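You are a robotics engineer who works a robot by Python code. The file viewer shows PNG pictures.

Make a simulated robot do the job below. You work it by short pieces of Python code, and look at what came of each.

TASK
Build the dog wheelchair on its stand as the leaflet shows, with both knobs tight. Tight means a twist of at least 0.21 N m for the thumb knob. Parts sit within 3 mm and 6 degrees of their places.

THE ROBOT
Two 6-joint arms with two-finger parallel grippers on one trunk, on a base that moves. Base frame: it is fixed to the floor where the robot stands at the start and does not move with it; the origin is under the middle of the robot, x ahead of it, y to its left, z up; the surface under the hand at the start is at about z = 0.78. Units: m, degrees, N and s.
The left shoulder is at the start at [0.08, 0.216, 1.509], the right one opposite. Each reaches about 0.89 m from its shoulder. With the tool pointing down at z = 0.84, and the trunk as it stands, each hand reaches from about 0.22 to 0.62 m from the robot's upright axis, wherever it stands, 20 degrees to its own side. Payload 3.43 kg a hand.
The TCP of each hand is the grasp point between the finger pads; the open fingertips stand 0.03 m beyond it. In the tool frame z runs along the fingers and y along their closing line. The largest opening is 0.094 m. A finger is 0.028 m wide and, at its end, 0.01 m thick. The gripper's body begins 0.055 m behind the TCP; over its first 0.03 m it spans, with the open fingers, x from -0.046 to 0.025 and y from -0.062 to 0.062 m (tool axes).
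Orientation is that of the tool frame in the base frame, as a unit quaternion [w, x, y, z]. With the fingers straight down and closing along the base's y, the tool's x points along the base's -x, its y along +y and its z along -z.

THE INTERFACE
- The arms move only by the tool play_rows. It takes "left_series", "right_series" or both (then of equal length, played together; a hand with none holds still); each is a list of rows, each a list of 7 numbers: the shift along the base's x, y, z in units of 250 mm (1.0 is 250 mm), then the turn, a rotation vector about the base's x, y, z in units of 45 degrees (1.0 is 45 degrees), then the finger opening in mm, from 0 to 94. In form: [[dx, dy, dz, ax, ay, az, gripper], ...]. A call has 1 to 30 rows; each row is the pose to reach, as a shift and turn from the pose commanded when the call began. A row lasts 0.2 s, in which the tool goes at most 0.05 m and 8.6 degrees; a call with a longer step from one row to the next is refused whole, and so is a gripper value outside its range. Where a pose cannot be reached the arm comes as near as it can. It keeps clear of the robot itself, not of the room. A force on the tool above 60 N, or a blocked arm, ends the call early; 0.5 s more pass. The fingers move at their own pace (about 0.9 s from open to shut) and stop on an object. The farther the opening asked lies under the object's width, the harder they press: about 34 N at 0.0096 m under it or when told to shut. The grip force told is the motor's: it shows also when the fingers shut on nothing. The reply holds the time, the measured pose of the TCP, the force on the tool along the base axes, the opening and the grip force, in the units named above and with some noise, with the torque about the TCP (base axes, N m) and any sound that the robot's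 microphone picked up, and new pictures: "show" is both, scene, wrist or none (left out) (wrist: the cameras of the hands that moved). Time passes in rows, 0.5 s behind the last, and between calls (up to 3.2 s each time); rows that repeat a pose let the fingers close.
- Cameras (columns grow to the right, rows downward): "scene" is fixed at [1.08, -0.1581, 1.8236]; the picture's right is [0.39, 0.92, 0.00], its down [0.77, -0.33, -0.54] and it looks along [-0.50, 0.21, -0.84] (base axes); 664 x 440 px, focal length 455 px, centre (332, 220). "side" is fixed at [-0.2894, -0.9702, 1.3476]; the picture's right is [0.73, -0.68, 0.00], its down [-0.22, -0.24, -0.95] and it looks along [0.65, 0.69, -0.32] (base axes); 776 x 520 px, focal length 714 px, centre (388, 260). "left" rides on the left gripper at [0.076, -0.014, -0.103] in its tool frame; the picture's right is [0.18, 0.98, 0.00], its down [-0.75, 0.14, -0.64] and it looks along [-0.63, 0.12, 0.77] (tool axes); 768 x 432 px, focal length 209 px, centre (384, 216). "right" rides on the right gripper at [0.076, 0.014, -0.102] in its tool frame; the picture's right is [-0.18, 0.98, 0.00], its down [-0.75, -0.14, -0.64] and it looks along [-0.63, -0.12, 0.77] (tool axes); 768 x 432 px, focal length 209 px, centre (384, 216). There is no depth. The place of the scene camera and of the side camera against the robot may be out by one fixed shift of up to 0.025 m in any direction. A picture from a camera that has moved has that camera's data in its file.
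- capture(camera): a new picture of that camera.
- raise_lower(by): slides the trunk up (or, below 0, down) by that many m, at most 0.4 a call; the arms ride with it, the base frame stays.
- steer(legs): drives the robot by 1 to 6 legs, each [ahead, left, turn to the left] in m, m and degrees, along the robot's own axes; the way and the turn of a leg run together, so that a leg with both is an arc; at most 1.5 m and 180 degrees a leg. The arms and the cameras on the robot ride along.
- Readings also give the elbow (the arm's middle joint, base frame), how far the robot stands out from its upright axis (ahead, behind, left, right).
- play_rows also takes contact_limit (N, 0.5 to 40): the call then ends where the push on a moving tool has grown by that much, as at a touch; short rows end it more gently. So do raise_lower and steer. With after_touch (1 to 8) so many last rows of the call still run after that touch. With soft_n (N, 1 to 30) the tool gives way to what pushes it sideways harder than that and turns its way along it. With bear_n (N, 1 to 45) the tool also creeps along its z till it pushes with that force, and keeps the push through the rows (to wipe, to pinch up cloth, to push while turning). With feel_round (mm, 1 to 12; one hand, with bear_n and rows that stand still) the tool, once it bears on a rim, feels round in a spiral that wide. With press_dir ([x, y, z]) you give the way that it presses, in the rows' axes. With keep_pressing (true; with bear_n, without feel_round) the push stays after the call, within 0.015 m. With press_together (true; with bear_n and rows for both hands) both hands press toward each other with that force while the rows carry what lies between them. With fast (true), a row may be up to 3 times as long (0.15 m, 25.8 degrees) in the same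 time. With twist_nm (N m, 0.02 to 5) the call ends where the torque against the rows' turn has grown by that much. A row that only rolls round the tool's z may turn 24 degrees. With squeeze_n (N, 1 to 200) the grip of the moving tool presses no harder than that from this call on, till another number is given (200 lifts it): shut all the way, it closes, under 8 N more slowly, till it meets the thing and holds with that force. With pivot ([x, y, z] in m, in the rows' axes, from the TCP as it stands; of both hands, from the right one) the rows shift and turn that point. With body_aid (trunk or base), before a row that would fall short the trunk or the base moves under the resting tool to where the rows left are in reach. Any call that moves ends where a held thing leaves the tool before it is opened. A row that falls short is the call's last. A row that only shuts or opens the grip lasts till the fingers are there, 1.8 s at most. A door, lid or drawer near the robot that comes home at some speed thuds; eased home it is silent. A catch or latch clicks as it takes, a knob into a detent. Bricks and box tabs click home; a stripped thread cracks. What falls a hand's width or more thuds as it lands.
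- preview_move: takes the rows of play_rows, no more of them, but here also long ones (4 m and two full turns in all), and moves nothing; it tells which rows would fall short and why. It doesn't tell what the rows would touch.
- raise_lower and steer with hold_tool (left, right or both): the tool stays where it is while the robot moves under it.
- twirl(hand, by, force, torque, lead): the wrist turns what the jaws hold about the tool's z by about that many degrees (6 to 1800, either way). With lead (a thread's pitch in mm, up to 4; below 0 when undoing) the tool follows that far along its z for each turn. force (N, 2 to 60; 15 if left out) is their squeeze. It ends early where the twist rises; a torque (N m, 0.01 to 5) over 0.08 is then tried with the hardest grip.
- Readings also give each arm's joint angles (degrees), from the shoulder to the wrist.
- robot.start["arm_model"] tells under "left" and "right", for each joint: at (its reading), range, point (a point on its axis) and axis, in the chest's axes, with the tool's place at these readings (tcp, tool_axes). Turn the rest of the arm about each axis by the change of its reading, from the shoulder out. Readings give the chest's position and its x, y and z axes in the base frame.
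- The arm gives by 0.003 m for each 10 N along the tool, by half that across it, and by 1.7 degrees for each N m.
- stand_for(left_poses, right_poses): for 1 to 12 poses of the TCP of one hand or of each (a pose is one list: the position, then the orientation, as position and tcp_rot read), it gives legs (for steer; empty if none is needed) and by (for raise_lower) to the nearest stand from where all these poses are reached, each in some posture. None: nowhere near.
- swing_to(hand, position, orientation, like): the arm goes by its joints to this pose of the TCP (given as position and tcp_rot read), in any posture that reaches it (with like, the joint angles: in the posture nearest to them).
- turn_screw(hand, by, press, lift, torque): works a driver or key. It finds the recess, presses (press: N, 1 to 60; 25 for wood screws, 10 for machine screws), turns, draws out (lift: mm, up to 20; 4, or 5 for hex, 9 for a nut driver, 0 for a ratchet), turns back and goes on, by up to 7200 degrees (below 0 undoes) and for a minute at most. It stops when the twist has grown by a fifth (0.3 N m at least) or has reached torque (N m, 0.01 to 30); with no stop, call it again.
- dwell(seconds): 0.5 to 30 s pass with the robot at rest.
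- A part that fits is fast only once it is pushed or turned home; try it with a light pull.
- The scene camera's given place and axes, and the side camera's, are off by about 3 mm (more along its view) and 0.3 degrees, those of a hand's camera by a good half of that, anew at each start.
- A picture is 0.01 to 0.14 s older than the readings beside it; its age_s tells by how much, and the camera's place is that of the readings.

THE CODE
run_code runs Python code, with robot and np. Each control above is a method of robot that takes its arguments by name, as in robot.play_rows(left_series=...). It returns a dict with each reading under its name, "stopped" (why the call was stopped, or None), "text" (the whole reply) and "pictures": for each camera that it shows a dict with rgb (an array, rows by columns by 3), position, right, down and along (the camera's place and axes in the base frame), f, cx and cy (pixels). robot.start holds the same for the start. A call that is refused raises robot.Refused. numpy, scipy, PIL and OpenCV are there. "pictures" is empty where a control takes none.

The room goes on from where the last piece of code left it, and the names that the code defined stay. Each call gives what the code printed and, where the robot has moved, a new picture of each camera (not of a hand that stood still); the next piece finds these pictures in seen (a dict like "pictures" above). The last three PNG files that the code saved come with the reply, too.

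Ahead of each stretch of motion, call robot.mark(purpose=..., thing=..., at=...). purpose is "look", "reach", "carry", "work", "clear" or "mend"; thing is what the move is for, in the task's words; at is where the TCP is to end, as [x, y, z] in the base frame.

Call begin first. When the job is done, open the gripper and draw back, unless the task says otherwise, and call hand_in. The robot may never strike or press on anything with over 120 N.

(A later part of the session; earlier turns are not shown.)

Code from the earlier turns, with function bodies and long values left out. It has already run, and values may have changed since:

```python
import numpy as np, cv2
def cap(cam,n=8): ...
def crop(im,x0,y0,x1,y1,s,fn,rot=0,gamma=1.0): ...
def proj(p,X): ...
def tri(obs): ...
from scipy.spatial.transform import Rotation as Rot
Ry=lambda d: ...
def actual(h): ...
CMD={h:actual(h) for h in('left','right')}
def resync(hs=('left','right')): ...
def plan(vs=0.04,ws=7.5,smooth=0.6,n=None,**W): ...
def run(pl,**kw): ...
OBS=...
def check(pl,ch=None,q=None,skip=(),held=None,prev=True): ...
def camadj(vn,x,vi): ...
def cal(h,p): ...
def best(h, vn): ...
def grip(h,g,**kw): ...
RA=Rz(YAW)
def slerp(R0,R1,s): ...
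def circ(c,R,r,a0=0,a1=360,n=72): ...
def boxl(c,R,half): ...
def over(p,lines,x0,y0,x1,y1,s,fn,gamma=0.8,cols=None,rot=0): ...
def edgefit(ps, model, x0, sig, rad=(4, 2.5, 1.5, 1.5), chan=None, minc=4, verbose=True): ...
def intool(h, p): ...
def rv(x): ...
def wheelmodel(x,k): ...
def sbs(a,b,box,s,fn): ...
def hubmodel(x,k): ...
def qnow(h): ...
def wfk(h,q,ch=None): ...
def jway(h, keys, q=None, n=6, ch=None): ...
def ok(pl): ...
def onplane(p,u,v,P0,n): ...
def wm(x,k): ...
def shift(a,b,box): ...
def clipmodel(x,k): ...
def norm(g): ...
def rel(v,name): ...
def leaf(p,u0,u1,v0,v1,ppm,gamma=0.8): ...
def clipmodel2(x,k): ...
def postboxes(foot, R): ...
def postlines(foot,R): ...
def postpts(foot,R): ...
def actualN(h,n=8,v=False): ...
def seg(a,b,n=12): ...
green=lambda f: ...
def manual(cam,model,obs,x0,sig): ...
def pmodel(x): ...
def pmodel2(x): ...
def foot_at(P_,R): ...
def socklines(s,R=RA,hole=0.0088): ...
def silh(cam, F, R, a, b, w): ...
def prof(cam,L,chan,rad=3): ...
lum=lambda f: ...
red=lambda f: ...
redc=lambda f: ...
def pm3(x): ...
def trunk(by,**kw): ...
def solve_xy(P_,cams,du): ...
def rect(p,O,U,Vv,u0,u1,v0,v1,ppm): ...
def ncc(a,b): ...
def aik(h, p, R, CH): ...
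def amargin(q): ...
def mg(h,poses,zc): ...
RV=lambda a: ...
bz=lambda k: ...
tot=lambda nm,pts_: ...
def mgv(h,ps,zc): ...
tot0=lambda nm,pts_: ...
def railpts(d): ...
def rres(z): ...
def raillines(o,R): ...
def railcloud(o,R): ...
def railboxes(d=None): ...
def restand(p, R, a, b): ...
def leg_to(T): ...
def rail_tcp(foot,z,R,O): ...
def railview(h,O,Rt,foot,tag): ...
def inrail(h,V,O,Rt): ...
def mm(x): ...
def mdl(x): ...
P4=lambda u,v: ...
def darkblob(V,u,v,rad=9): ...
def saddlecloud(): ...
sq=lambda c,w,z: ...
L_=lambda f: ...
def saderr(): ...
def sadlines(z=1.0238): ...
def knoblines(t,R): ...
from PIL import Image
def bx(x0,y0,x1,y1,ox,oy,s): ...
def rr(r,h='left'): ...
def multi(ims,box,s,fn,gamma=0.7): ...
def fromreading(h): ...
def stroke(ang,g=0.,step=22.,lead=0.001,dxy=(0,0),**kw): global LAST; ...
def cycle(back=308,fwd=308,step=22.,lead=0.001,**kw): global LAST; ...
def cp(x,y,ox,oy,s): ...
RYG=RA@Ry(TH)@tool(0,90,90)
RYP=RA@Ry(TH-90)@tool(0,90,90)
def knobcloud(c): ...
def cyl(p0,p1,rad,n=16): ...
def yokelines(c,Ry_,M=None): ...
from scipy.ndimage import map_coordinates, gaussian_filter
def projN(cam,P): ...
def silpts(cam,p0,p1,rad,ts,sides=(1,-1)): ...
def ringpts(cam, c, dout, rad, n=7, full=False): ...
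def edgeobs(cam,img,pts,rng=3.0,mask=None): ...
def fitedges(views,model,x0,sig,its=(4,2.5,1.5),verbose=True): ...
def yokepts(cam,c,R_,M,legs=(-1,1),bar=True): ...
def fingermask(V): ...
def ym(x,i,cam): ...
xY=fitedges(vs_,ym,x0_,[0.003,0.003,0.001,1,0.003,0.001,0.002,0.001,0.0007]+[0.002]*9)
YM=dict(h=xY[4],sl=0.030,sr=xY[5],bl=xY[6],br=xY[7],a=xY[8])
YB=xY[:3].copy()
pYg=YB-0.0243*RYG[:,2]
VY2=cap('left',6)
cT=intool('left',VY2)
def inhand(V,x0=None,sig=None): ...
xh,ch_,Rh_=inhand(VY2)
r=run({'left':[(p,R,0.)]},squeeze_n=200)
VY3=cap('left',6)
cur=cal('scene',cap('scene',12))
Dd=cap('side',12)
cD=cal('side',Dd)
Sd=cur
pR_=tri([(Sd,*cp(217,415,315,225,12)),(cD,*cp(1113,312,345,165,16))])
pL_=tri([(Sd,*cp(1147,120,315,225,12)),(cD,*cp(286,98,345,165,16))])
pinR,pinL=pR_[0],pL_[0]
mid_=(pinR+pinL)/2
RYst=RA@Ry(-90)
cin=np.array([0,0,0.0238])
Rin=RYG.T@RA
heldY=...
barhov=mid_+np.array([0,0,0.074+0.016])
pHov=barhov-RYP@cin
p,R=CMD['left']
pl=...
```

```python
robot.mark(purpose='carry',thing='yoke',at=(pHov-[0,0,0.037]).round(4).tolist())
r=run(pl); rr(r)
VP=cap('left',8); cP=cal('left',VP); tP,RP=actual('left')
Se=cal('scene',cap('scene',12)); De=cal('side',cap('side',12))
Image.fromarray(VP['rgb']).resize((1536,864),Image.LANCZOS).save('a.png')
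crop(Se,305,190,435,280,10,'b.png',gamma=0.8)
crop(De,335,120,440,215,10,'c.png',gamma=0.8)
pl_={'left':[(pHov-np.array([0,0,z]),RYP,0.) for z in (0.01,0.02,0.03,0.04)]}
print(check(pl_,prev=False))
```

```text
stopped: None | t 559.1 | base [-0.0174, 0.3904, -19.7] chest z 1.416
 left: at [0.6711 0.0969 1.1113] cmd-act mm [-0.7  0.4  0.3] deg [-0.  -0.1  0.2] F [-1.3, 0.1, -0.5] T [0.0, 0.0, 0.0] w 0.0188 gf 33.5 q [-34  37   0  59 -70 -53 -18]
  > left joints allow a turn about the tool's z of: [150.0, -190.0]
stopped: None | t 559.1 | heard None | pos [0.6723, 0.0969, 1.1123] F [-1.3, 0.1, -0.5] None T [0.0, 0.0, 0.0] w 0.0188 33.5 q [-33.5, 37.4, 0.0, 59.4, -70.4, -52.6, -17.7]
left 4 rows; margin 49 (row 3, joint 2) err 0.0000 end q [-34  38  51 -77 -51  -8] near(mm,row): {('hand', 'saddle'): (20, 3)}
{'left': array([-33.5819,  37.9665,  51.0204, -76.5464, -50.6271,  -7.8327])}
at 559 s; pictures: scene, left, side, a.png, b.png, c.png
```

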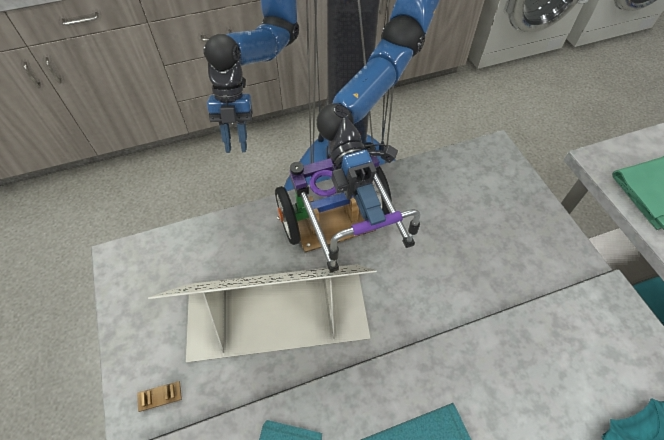

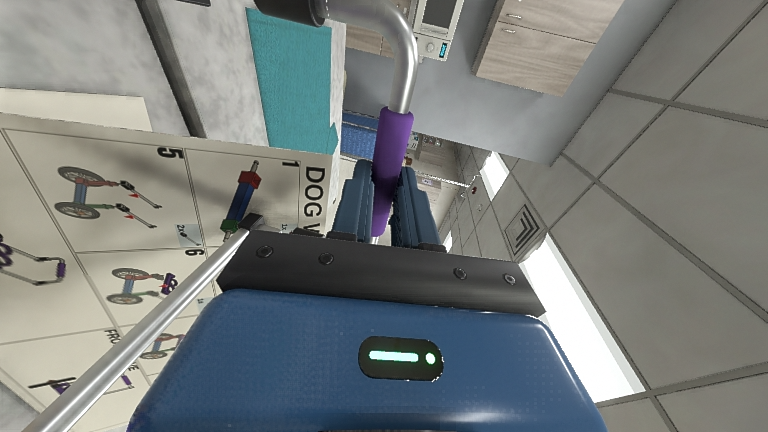

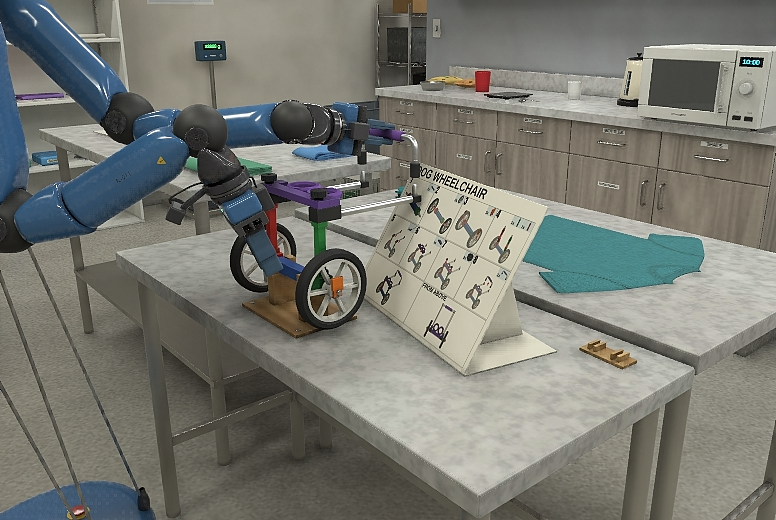

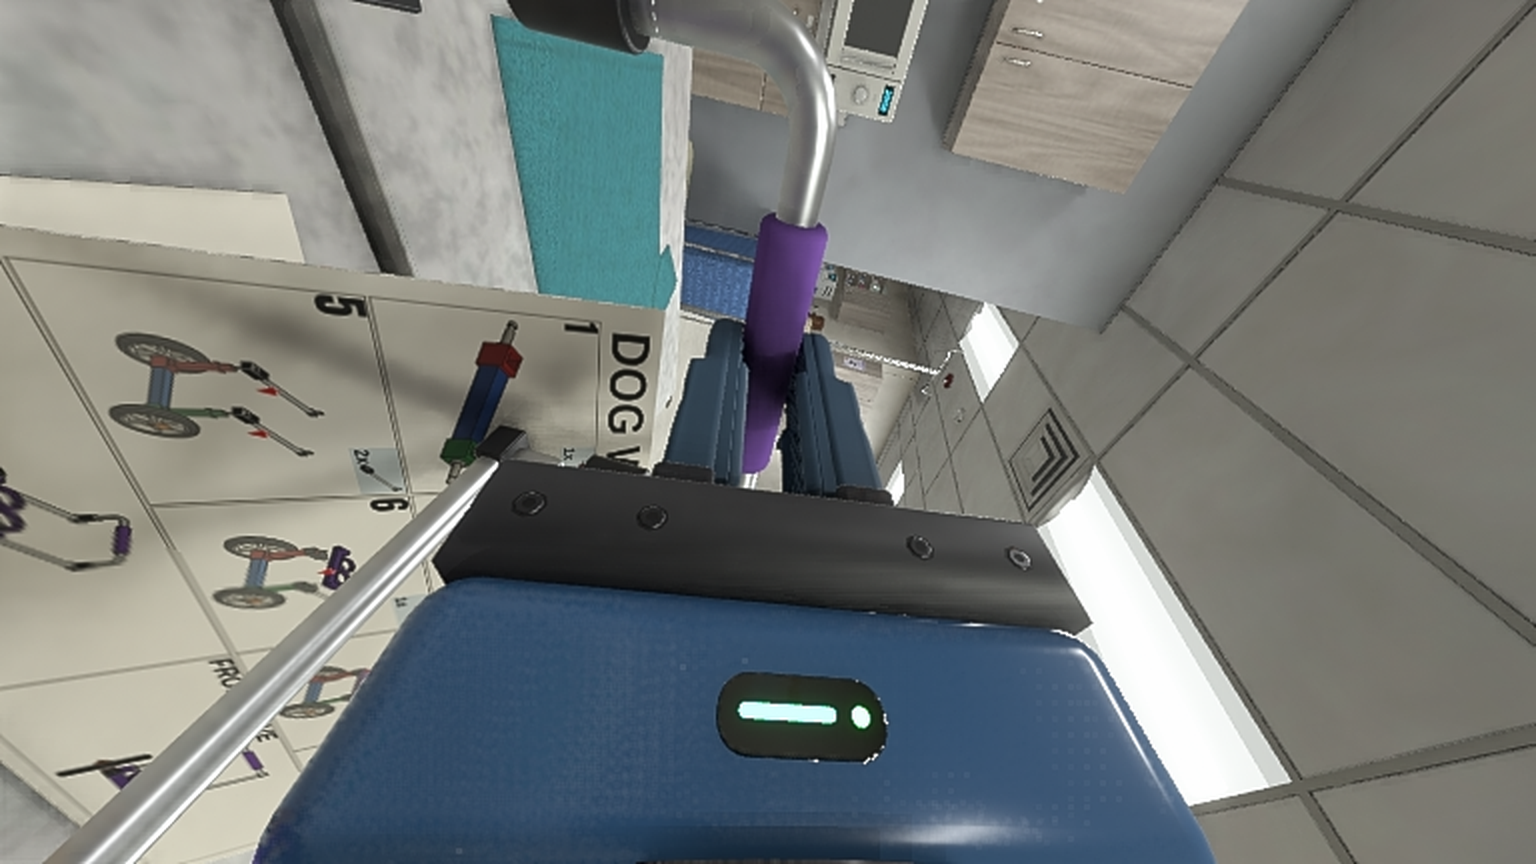

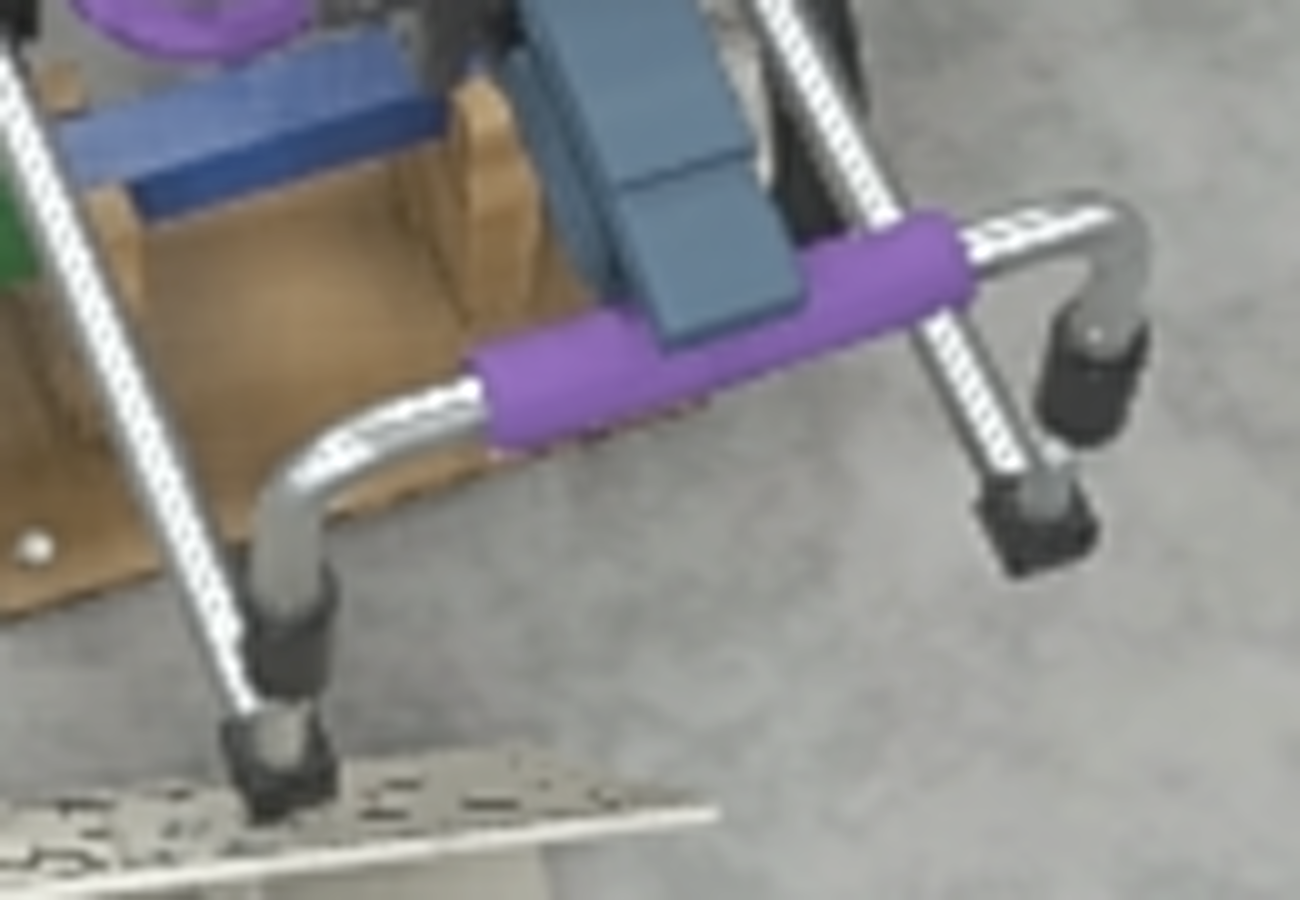

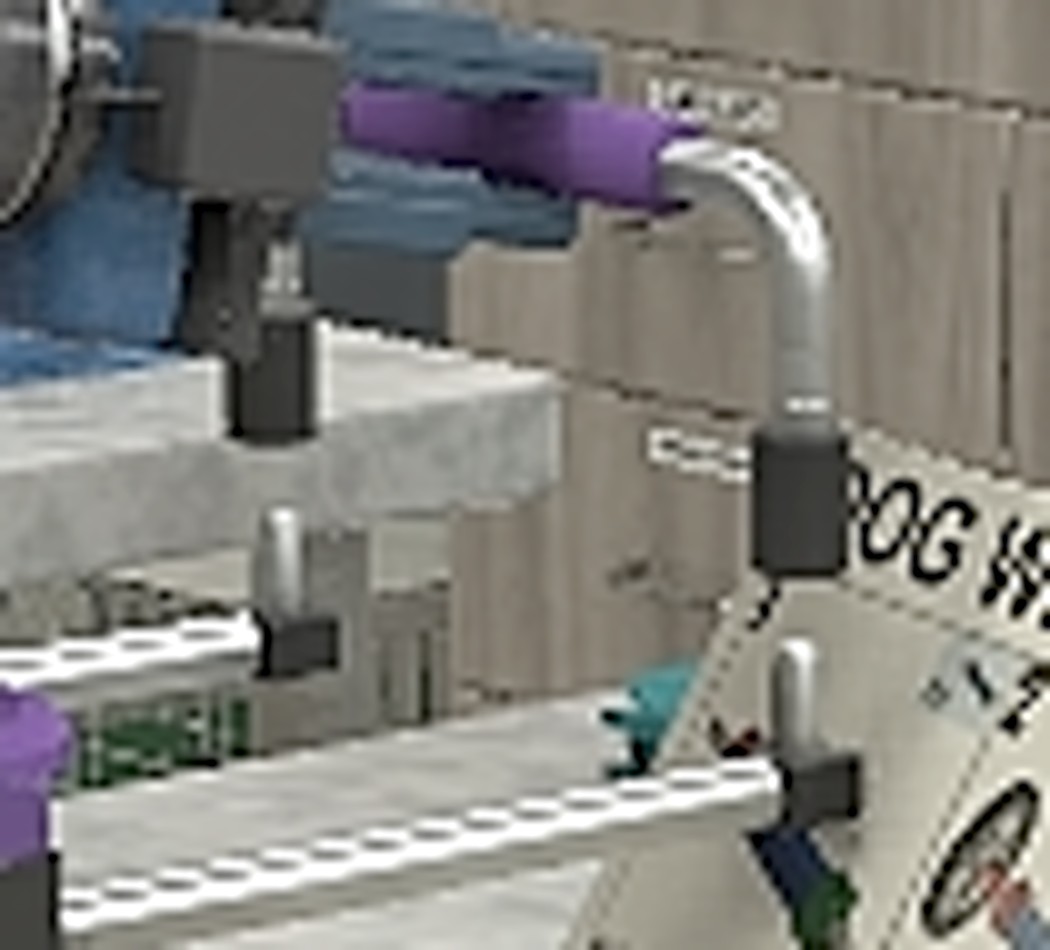

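```python
def boxsil(cam,c,R_,hs,n=3):
    C_=np.array(cam['position']); out=[]
    for k in range(3):
        i,j=[(1,2),(0,2),(0,1)][k]
        for si in (-1,1):
            for sj in (-1,1):
                m=c+R_[:,i]*si*hs[i]+R_[:,j]*sj*hs[j]
                fi=(C_-m)@(R_[:,i]*si)>0; fj=(C_-m)@(R_[:,j]*sj)>0
                if fi!=fj:
                    for t in np.linspace(-0.6,0.6,n): out.append((m+R_[:,k]*t*hs[k],R_[:,k]))
    return out
def endpts(cam,top,R_,hs,pr,side):
    P=boxsil(cam,top-R_[:,2]*hs[2],R_,hs,4)
    if side: P+=silpts(cam,top,top+R_[:,2]*0.017,pr,np.linspace(0.3,0.95,6))
    else: P+=silpts(cam,top,top+R_[:,2]*0.017,pr,np.linspace(0.0,0.6,3))
    return P
S_pre=Sd; D_pre=cD
def em(x,i,cam):
    hs=np.array([x[6],x[7],x[8]])
    return endpts(cam,x[0:3],RA,hs,x[9],i==1)+endpts(cam,x[3:6],RA,hs,x[9],i==1)
x0_=[pinR[0],pinR[1],0.9955,pinL[0],pinL[1],0.9955,0.0095,0.0095,0.0067,0.0043]
xE=fitedges([(S_pre,S_pre),(D_pre,D_pre)],em,x0_,[0.002]*6+[0.001]*3+[0.0005],its=(1.8,1.5,1.3))
print(np.round(xE,4),np.linalg.norm(xE[3:6]-xE[:3]))
def endlines(x):
    L_=[]
    for t_ in (x[0:3],x[3:6]):
        L_+=boxl(t_-[0,0,x[8]],RA,x[6:9])+cyl(t_,t_+[0,0,0.018],x[9])
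    return L_
over(S_pre,endlines(xE),315,225,425,280,12,'a.png')
over(D_pre,endlines(xE),345,165,430,215,16,'b.png')
def fitY(Se,De,c0,R0_):
    def m(x,i,cam): return yokepts(cam,x[:3],Rot.from_rotvec(np.radians(x[3:6])).as_matrix()@R0_,YM)
    def bm(V):
        a=V['rgb'].astype(float); m_=((a[...,2]>a[...,0]+15)&(a[...,1]>a[...,0]+8))
        m_=cv2.dilate(m_.astype('uint8'),np.ones((5,5),'uint8'))>0
        return lambda u: m_[int(round(u[1])),int(round(u[0]))]
    x=fitedges([(Se,Se,bm(Se)),(De,De,bm(De))],m,list(c0)+[0,0,0],[0.003]*3+[1.5]*3,its=(2.5,1.8,1.3))
    return x,x[:3],Rot.from_rotvec(np.radians(x[3:6])).as_matrix()@R0_
xy_,cy_,Ry__=fitY(Se,De,tP+RP@cin,RYst); print(np.round(xy_,4),'kin',np.round(tP+RP@cin,4))
mR=cy_+Ry__@np.array([-0.074,-0.085,0]); mL=cy_+Ry__@np.array([-0.074,0.085,0])
print('mouth-pin R',np.round((mR-xE[:3])*1000,1),'L',np.round((mL-xE[3:6])*1000,1))
over(Se,yokelines(cy_,Ry__),305,190,435,280,8,'t1.png'); over(De,yokelines(cy_,Ry__),335,120,440,215,7.58,'t2.png')
A,B=Image.open('t1.png'),Image.open('t2.png'); im=Image.new('RGB',(A.width+B.width,720)); im.paste(A,(0,0)); im.paste(B,(A.width,0)); im.save('c.png')
Image.open('a.png').save('a.png'); Image.open('b.png').save('b.png')
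```

```text
n 117 median px 0.19365926215652177
[0.6885 0.0122 0.9936 0.6981 0.1803 0.9931 0.0096 0.0094 0.0056 0.0051] 0.16839264410486607
n 108 median px 0.25355358421169427
[ 0.6942  0.0974  1.1066  0.1837 -0.2332 -0.0683] kin [0.6944 0.0955 1.1067]
mouth-pin R [ 1.   0.6 38.7] L [ 1.4  2.2 39.8]
at 559 s; pictures: c.png, a.png, b.png
```

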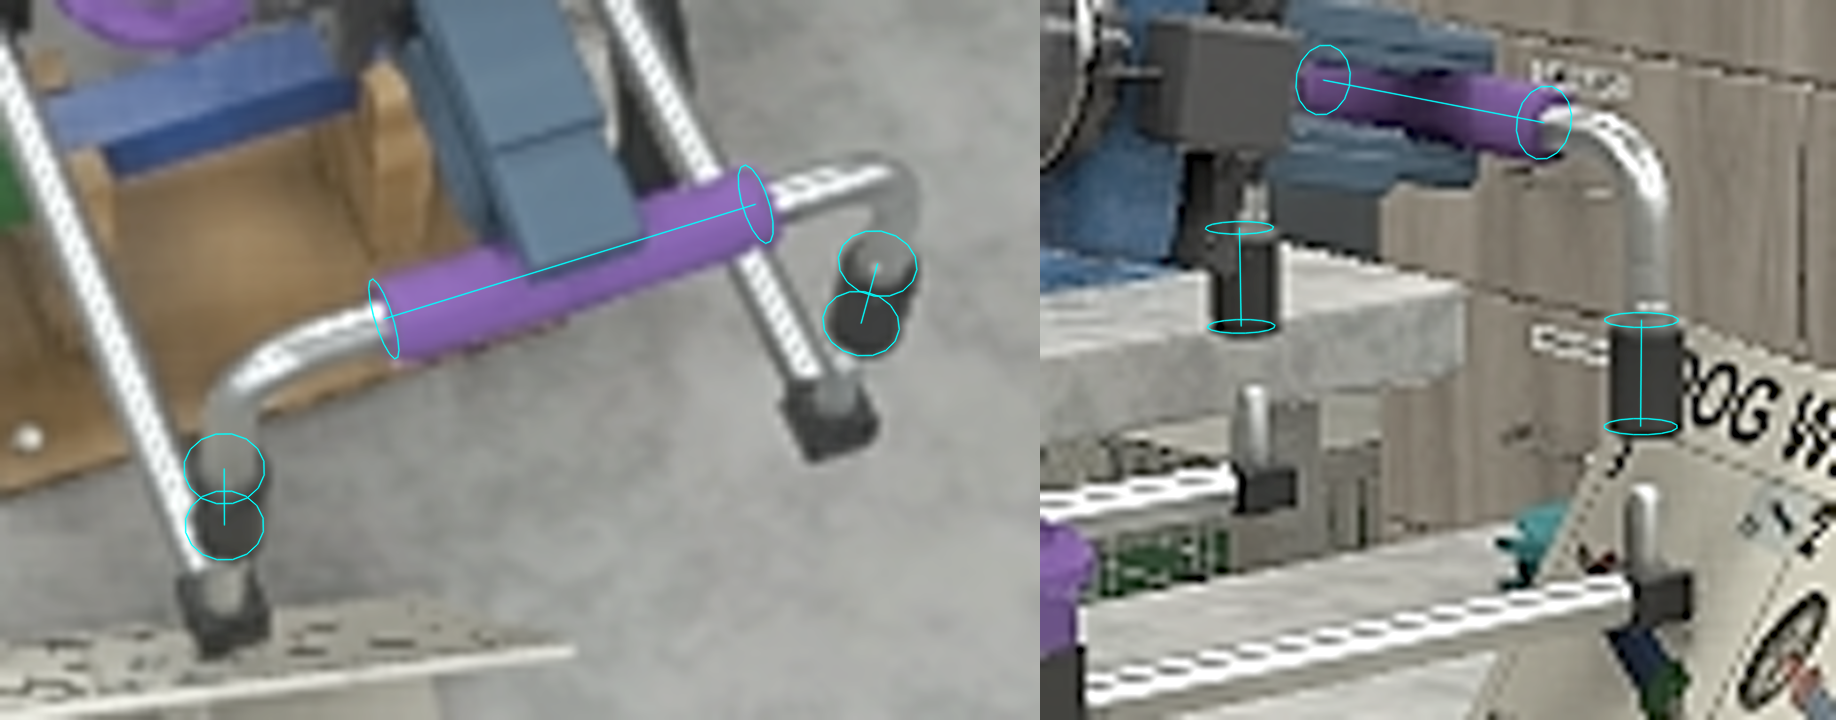

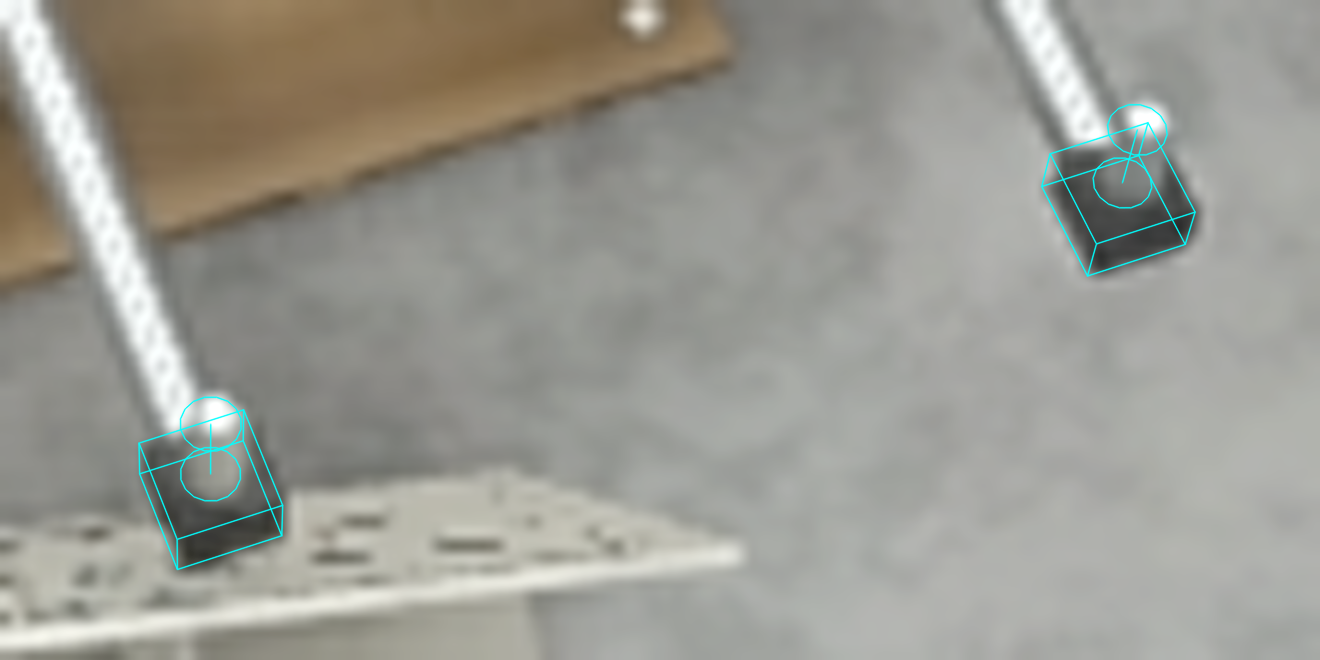

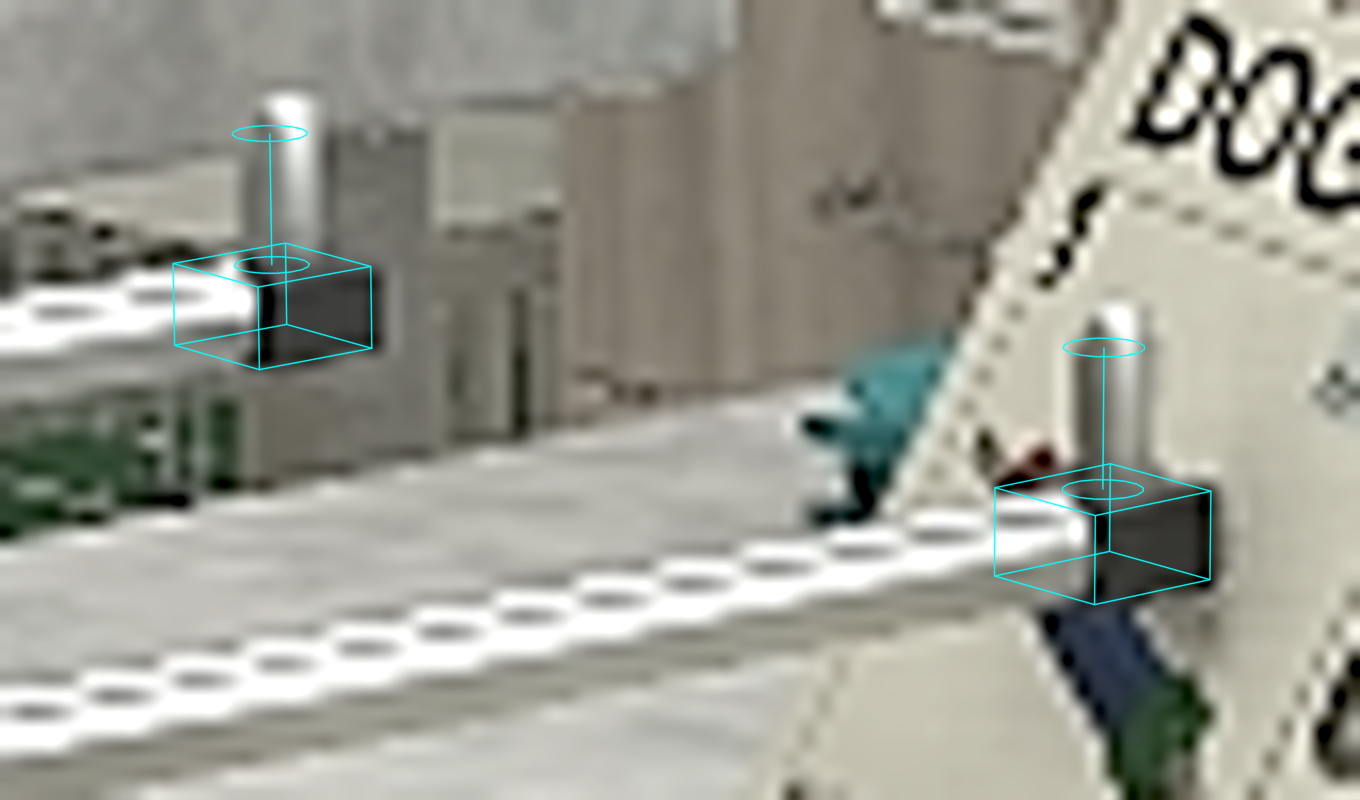

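```python
def edgeobs(cam,img,pts,rng=3.0,mask=None):
    res=[]
    for P,d in pts:
        u=np.array(proj(cam,P)); t=np.array(proj(cam,P+d*0.001))-u; t/=np.linalg.norm(t); n=np.array([-t[1],t[0]])
        H_,W_=img.shape[:2]
        if not(4<u[0]<W_-5 and 4<u[1]<H_-5) or (mask is not None and mask(u)): res.append(None); continue
        s=np.arange(-rng,rng+0.01,0.25)
        pr=np.stack([map_coordinates(img[...,k],[u[1]-0.5+s*n[1],u[0]-0.5+s*n[0]],order=3,mode='nearest',prefilter=False) for k in range(3)],1)
        g=np.linalg.norm(np.gradient(pr,axis=0),axis=1); i=int(np.argmax(g))
        if i<2 or i>len(s)-3 or g[i]<2.0: res.append(None); continue
        lo,hi=max(0,i-3),min(len(s),i+4); w=np.maximum(g[lo:hi]-0.5*g[i],0); s0=(w*s[lo:hi]).sum()/w.sum()
        res.append((u+s0*n,n))
    return res
def endpts(cam,top,R_,hs,pr,side):
    P=boxsil(cam,top-R_[:,2]*hs[2],R_,hs,4)
    P=[(p_,d) for p_,d in P if (p_-top)@R_[:,0]>-hs[0]*0.95]
    if side: P+=silpts(cam,top,top+R_[:,2]*0.017,pr,np.linspace(0.3,0.95,8))
    return P
xE=fitedges([(S_pre,S_pre),(D_pre,D_pre)],em,[0.6892,0.0122,0.9936,0.6988,0.1803,0.9931,0.0095,0.0095,0.006,0.0045],[0.002]*6+[0.001]*3+[0.0005],its=(1.8,1.5,1.3))
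print(np.round(xE,4),np.linalg.norm(xE[3:6]-xE[:3]))
over(S_pre,endlines(xE),315,225,425,280,12,'a.png')
over(D_pre,endlines(xE),345,165,430,215,16,'b.png')
xy_,cy_,Ry__=fitY(Se,De,tP+RP@cin,RYst); print(np.round(xy_,4),'kin',np.round(tP+RP@cin,4))
mR=cy_+Ry__@np.array([-0.074,-0.085,0]); mL=cy_+Ry__@np.array([-0.074,0.085,0])
print('mouth-pin R',np.round((mR-xE[:3])*1000,1),'L',np.round((mL-xE[3:6])*1000,1))
# each socket on its own
def sockfit(Se,De,m0):
    def m(x,i,cam):
        a0=x[:3]; a1=a0+Ry__[:,0]*0.028
        return silpts(cam,a0,a1,x[3],np.linspace(0.1,0.75,7))+ringpts(cam,a0,-Ry__[:,0],x[3],7)
    return fitedges([(Se,Se),(De,De)],m,list(m0)+[0.0096],[0.002]*3+[0.0004],its=(1.8,1.4),verbose=False)
sR,sL=sockfit(Se,De,mR),sockfit(Se,De,mL)
print(np.round(sR,4),np.round(sL,4),np.linalg.norm(sL[:3]-sR[:3]),np.round((sR[:3]-xE[:3])*1000,1),np.round((sL[:3]-xE[3:6])*1000,1))
over(De,yokelines(cy_,Ry__)+endlines(xE),350,140,430,215,13,'c.png')
```

```text
n 91 median px 0.20313548850771496
[0.6907 0.0123 0.9934 0.6998 0.1808 0.9921 0.0087 0.0096 0.0057 0.0052] 0.16874678593393144
n 111 median px 0.2913491887389392
[ 0.695   0.0979  1.1057  0.0483 -0.8063  0.0503] kin [0.6944 0.0955 1.1067]
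mouth-pin R [ 0.6  0.8 38.1] L [ 1.   2.  39.8]
[0.6912 0.0131 1.0308 0.009 ] [0.7009 0.1827 1.0317 0.0094] 0.16983513083249815 [ 0.5  0.8 37.4] [ 1.1  1.9 39.7]
at 559 s; pictures: a.png, b.png, c.png
```

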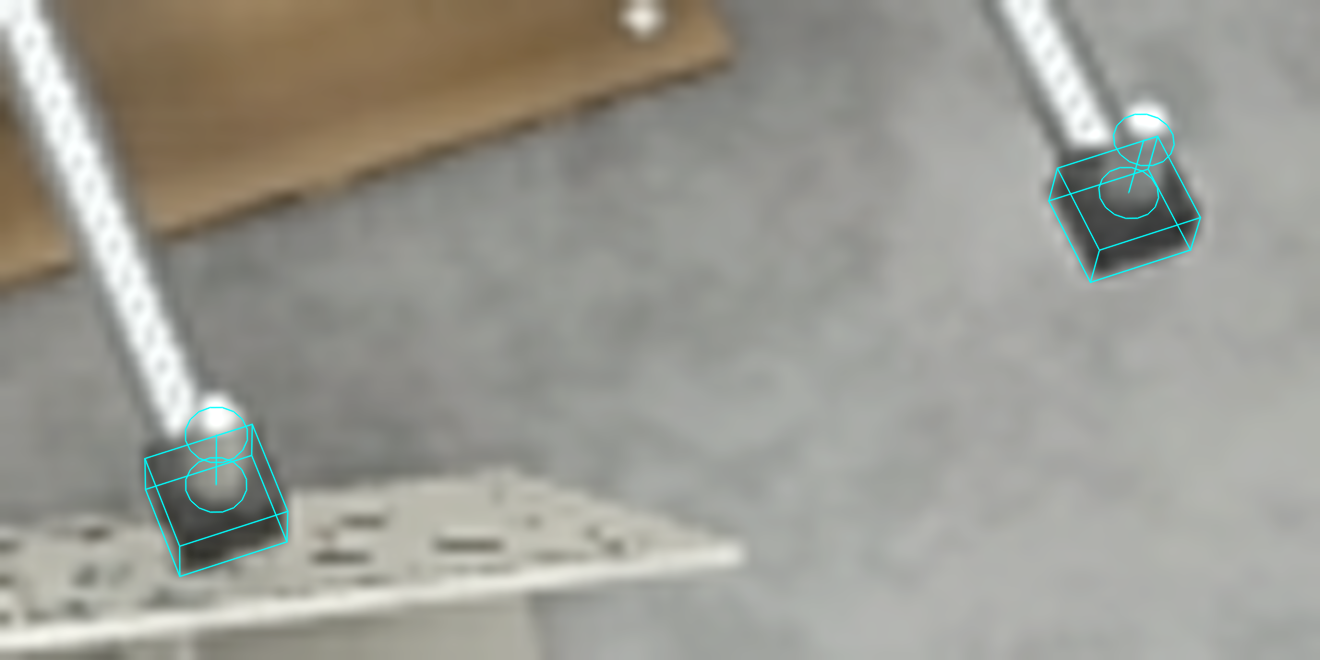

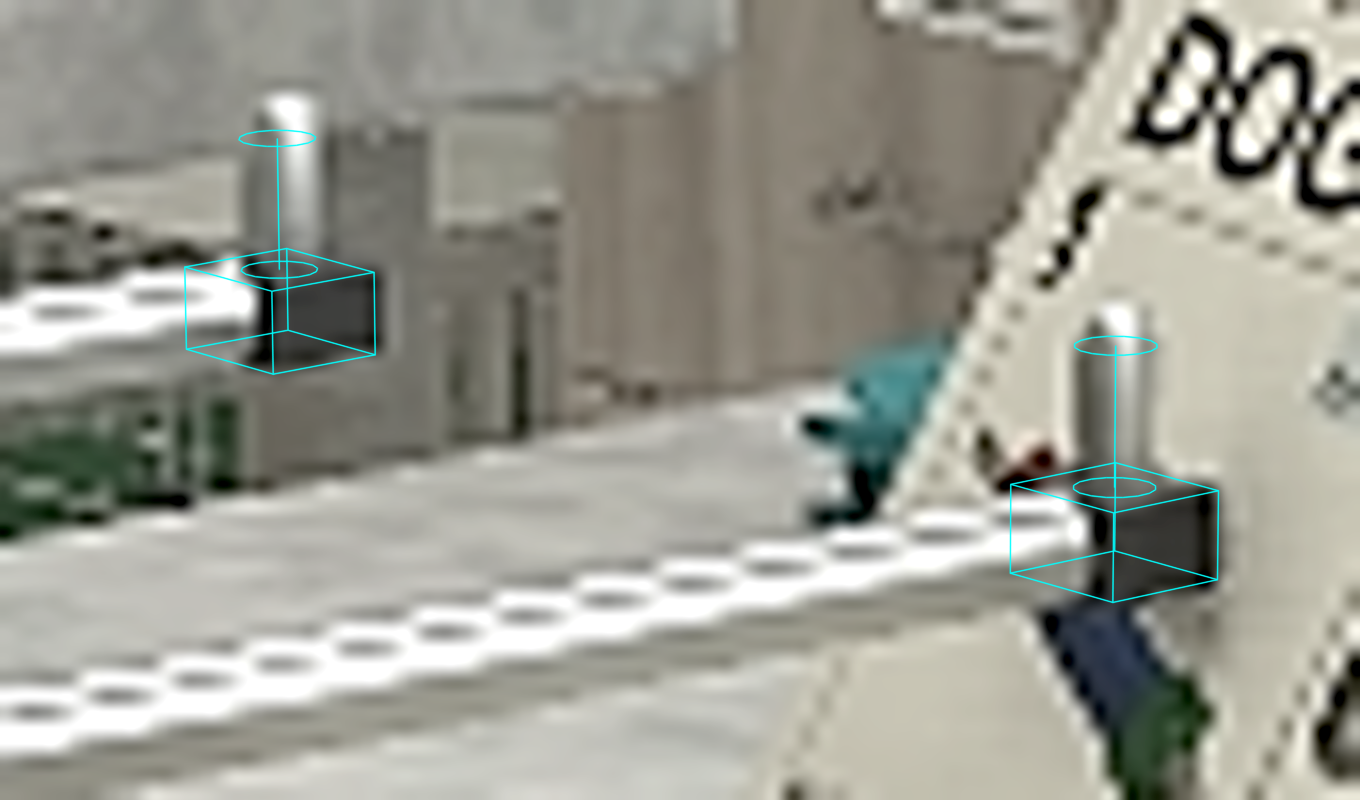

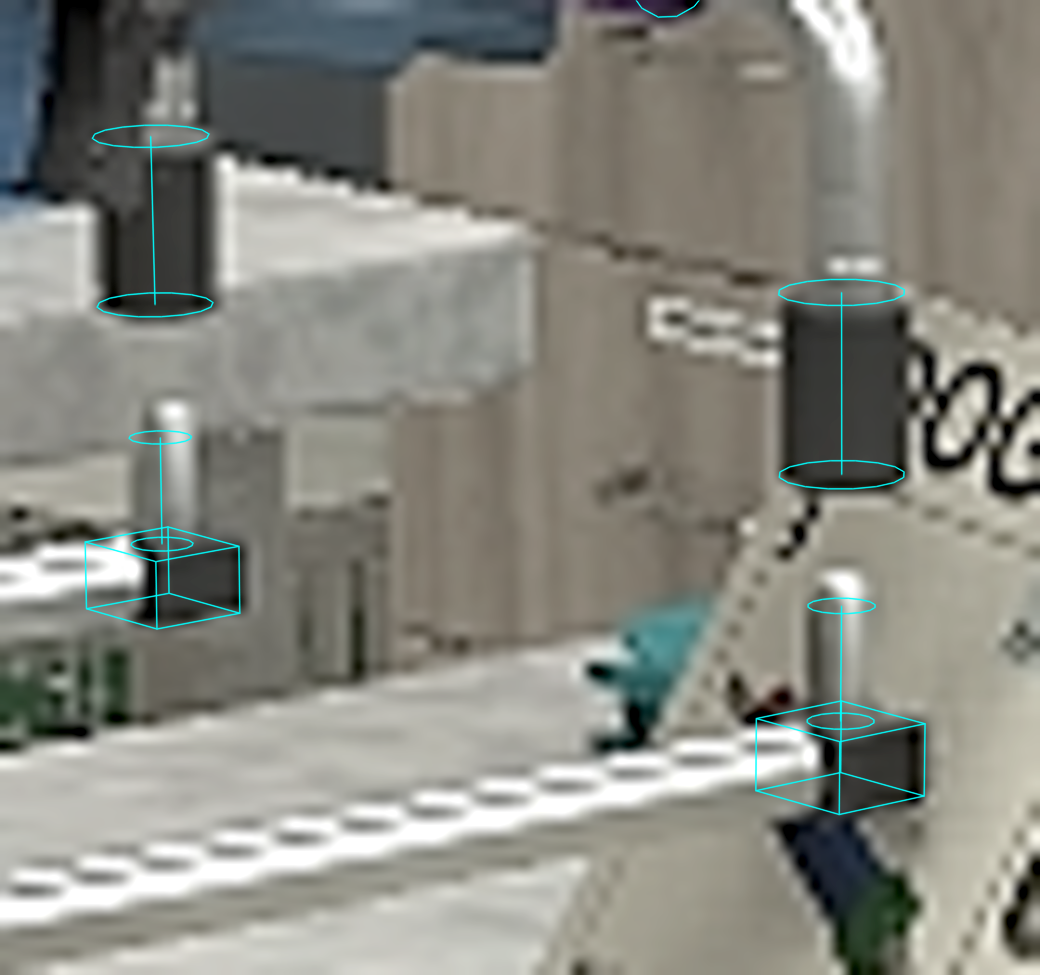

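```python
p,R=CMD['left']
mm_=p+R@(cin+Rin@np.array([-0.074,0,0]))
dR_=RA@Ry(0.8)@RA.T
p2=mm_+dR_@(p-mm_)+np.array([-0.0012,-0.00135,-0.0125]); R2=dR_@R
pl=plan(left=[(p2,R2,0.)],vs=0.005,smooth=0.3)
r=run(pl,contact_limit=2.5); rr(r)
Sf=cal('scene',cap('scene',12)); Df=cal('side',cap('side',12)); tP,RP=actual('left')
xy_,cy_,Ry__=fitY(Sf,Df,cy_+np.array([0,-0.00135,-0.0125]),RYst); print(np.round(xy_,4),'kin',np.round(tP+RP@cin,4))
mR=cy_+Ry__@np.array([-0.074,-0.085,0]); mL=cy_+Ry__@np.array([-0.074,0.085,0])
print('mouth-pin R',np.round((mR-xE[:3])*1000,1),'L',np.round((mL-xE[3:6])*1000,1))
crop(Df,350,145,430,215,15,'a.png',gamma=0.8)
crop(Sf,315,205,425,280,12,'b.png',gamma=0.8)
```

```text
stopped: None | t 560.3 | base [-0.0174, 0.3904, -19.7] chest z 1.416
 left: at [0.6714 0.0965 1.0978] cmd-act mm [-1.1 -0.6  1.7] deg [-0.1  0.1  0.1] F [0.4, -0.7, -0.7] T [0.01, 0.01, -0.05] w 0.0188 gf 34.2 q [-34  38   0  57 -71 -52 -16]
  > left joints allow a turn about the tool's z of: [150.0, -180.0]
stopped: None | t 560.3 | heard None | pos [0.6715, 0.0965, 1.0994] F [0.4, -0.7, -0.7] None T [0.01, 0.01, -0.05] w 0.0188 34.2 q [-33.5, 37.7, 0.0, 57.0, -71.3, -52.2, -15.6]
n 108 median px 0.24026960585014578
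[ 0.6955  0.0969  1.0932  0.2046 -0.0245  0.0818] kin [0.6946 0.0951 1.093 ]
mouth-pin R [ 0.1 -0.  25.5] L [ 0.5  1.2 27.5]
at 560 s; pictures: scene, left, side, a.png, b.png
```

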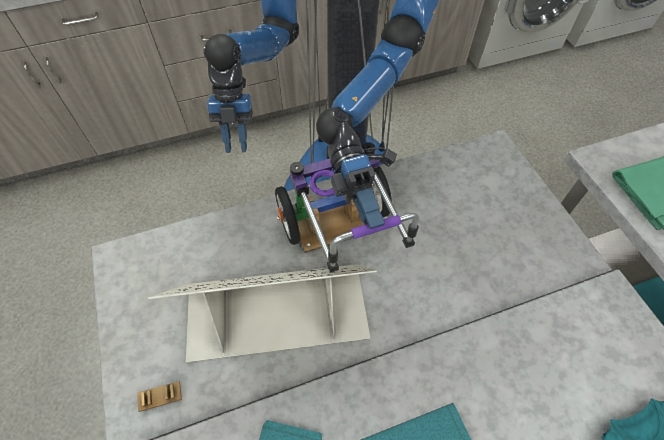

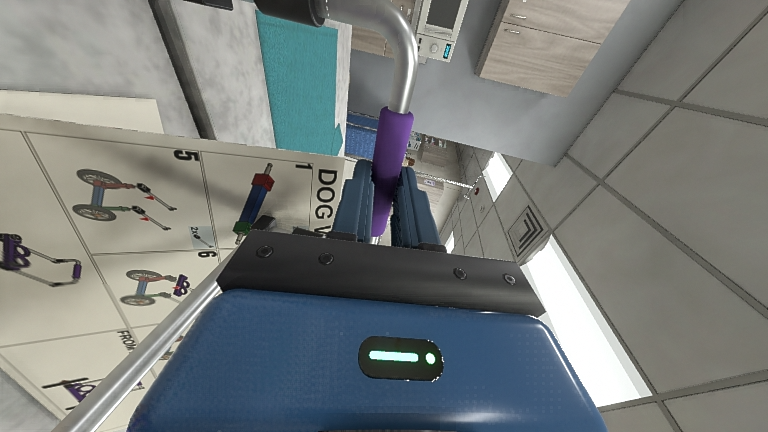

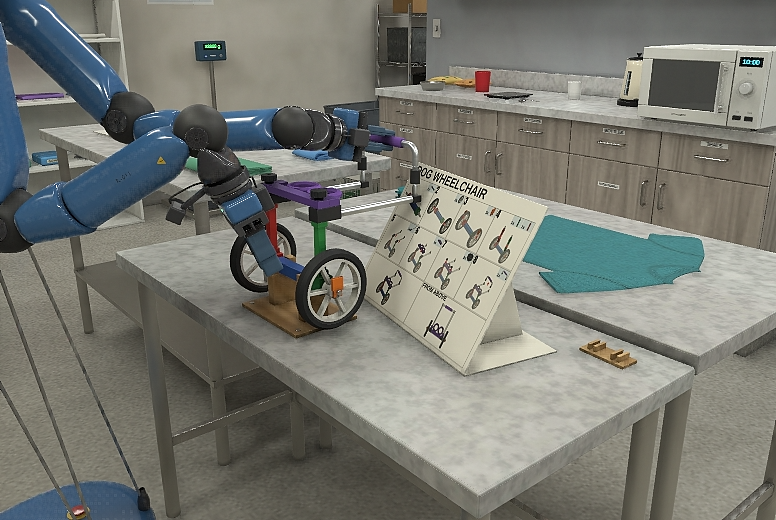

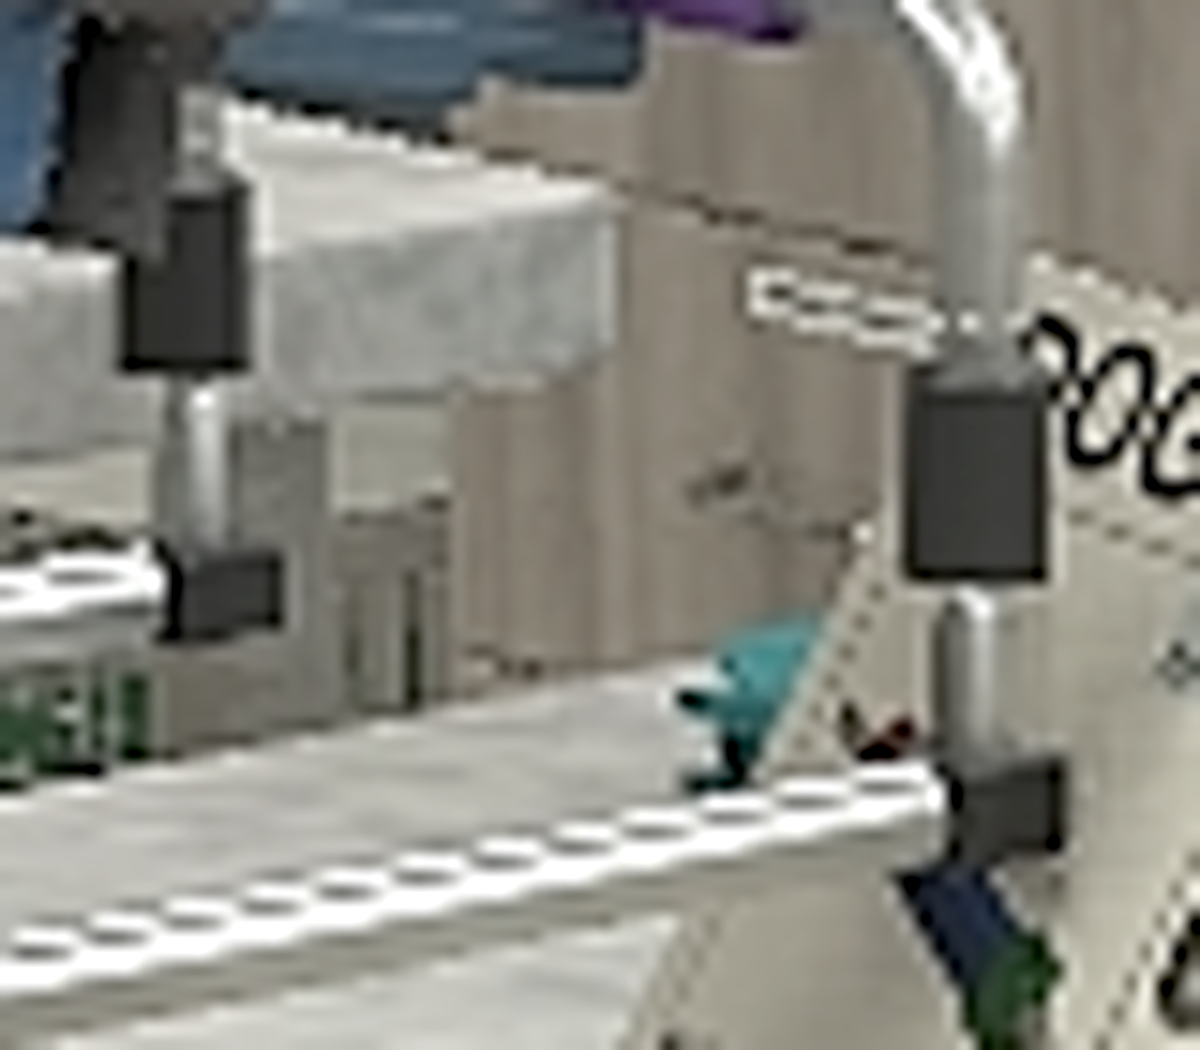

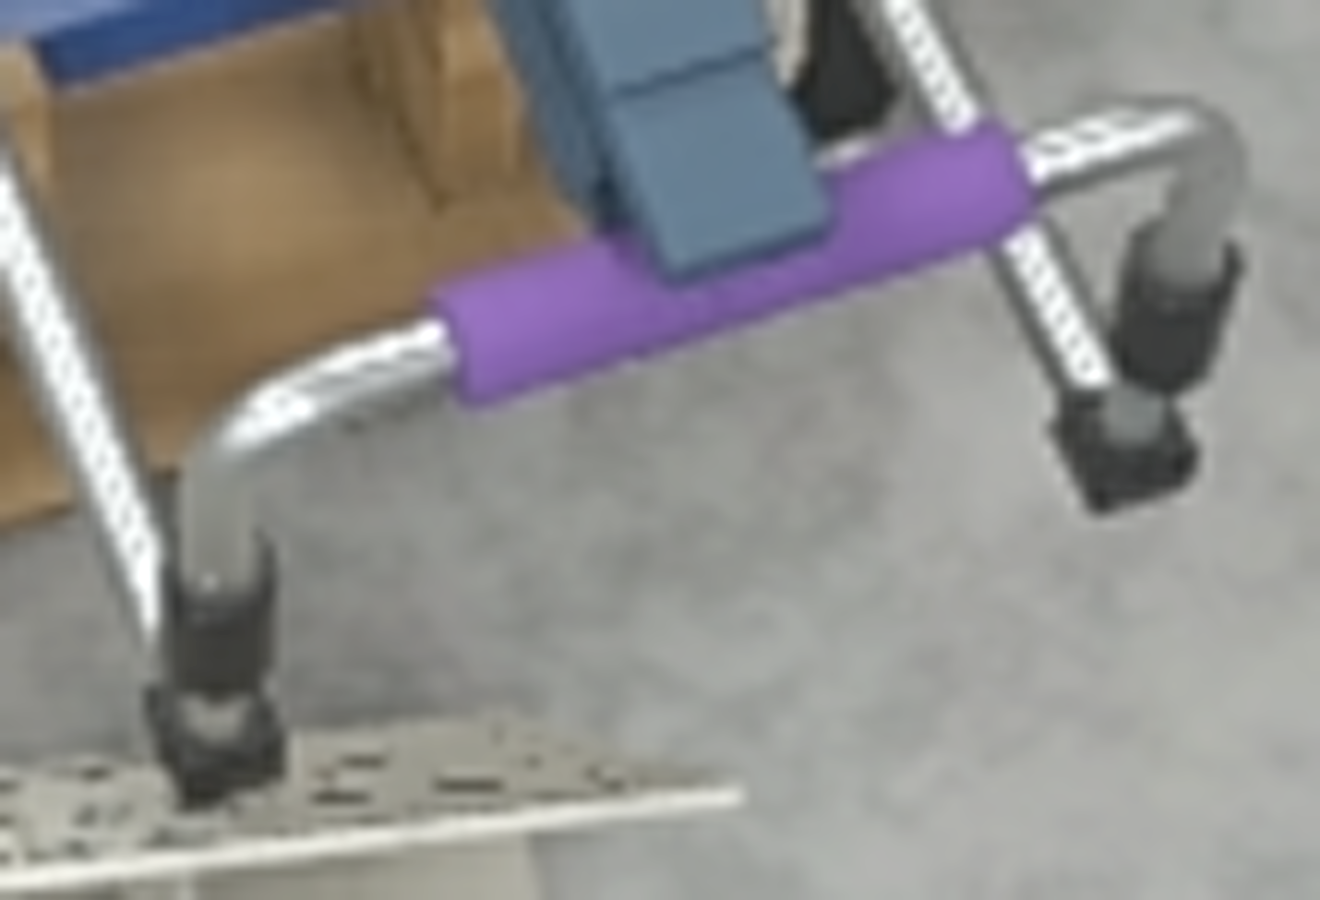

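```python
p,R=CMD['left']
d_=np.array([-0.0004,-0.0005,0])
zs=np.r_[0.001,np.arange(0.003,0.0275,0.002)]
pl={'left':[(p+d_+np.array([0,0,-z]),R,0.) for z in zs]}
r=run(pl,contact_limit=4.0); rr(r)
Sg=cal('scene',cap('scene',10)); Dg=cal('side',cap('side',10))
crop(Dg,350,145,430,215,15,'a.png',gamma=0.8)
crop(Sg,315,205,425,280,12,'b.png',gamma=0.8)
```

```text
stopped: None | t 563.5 | base [-0.0173, 0.3904, -19.7] chest z 1.416
 left: at [0.6711 0.0962 1.0742] cmd-act mm [-1.2 -0.9 -1.8] deg [0.1 0.2 0.1] F [1.9, 0.7, 2.4] T [0.05, -0.13, -0.02] w 0.0188 gf 34.2 q [-34  38   0  52 -75 -51  -9]
  > left joints allow a turn about the tool's z of: [160.0, -180.0]
stopped: None | t 563.5 | heard None | pos [0.6711, 0.0957, 1.0755] F [1.9, 0.7, 2.4] None T [0.05, -0.13, -0.02] w 0.0188 34.2 q [-33.6, 38.1, 0.0, 51.8, -75.1, -50.7, -9.3]
at 564 s; pictures: scene, left, side, a.png, b.png
```

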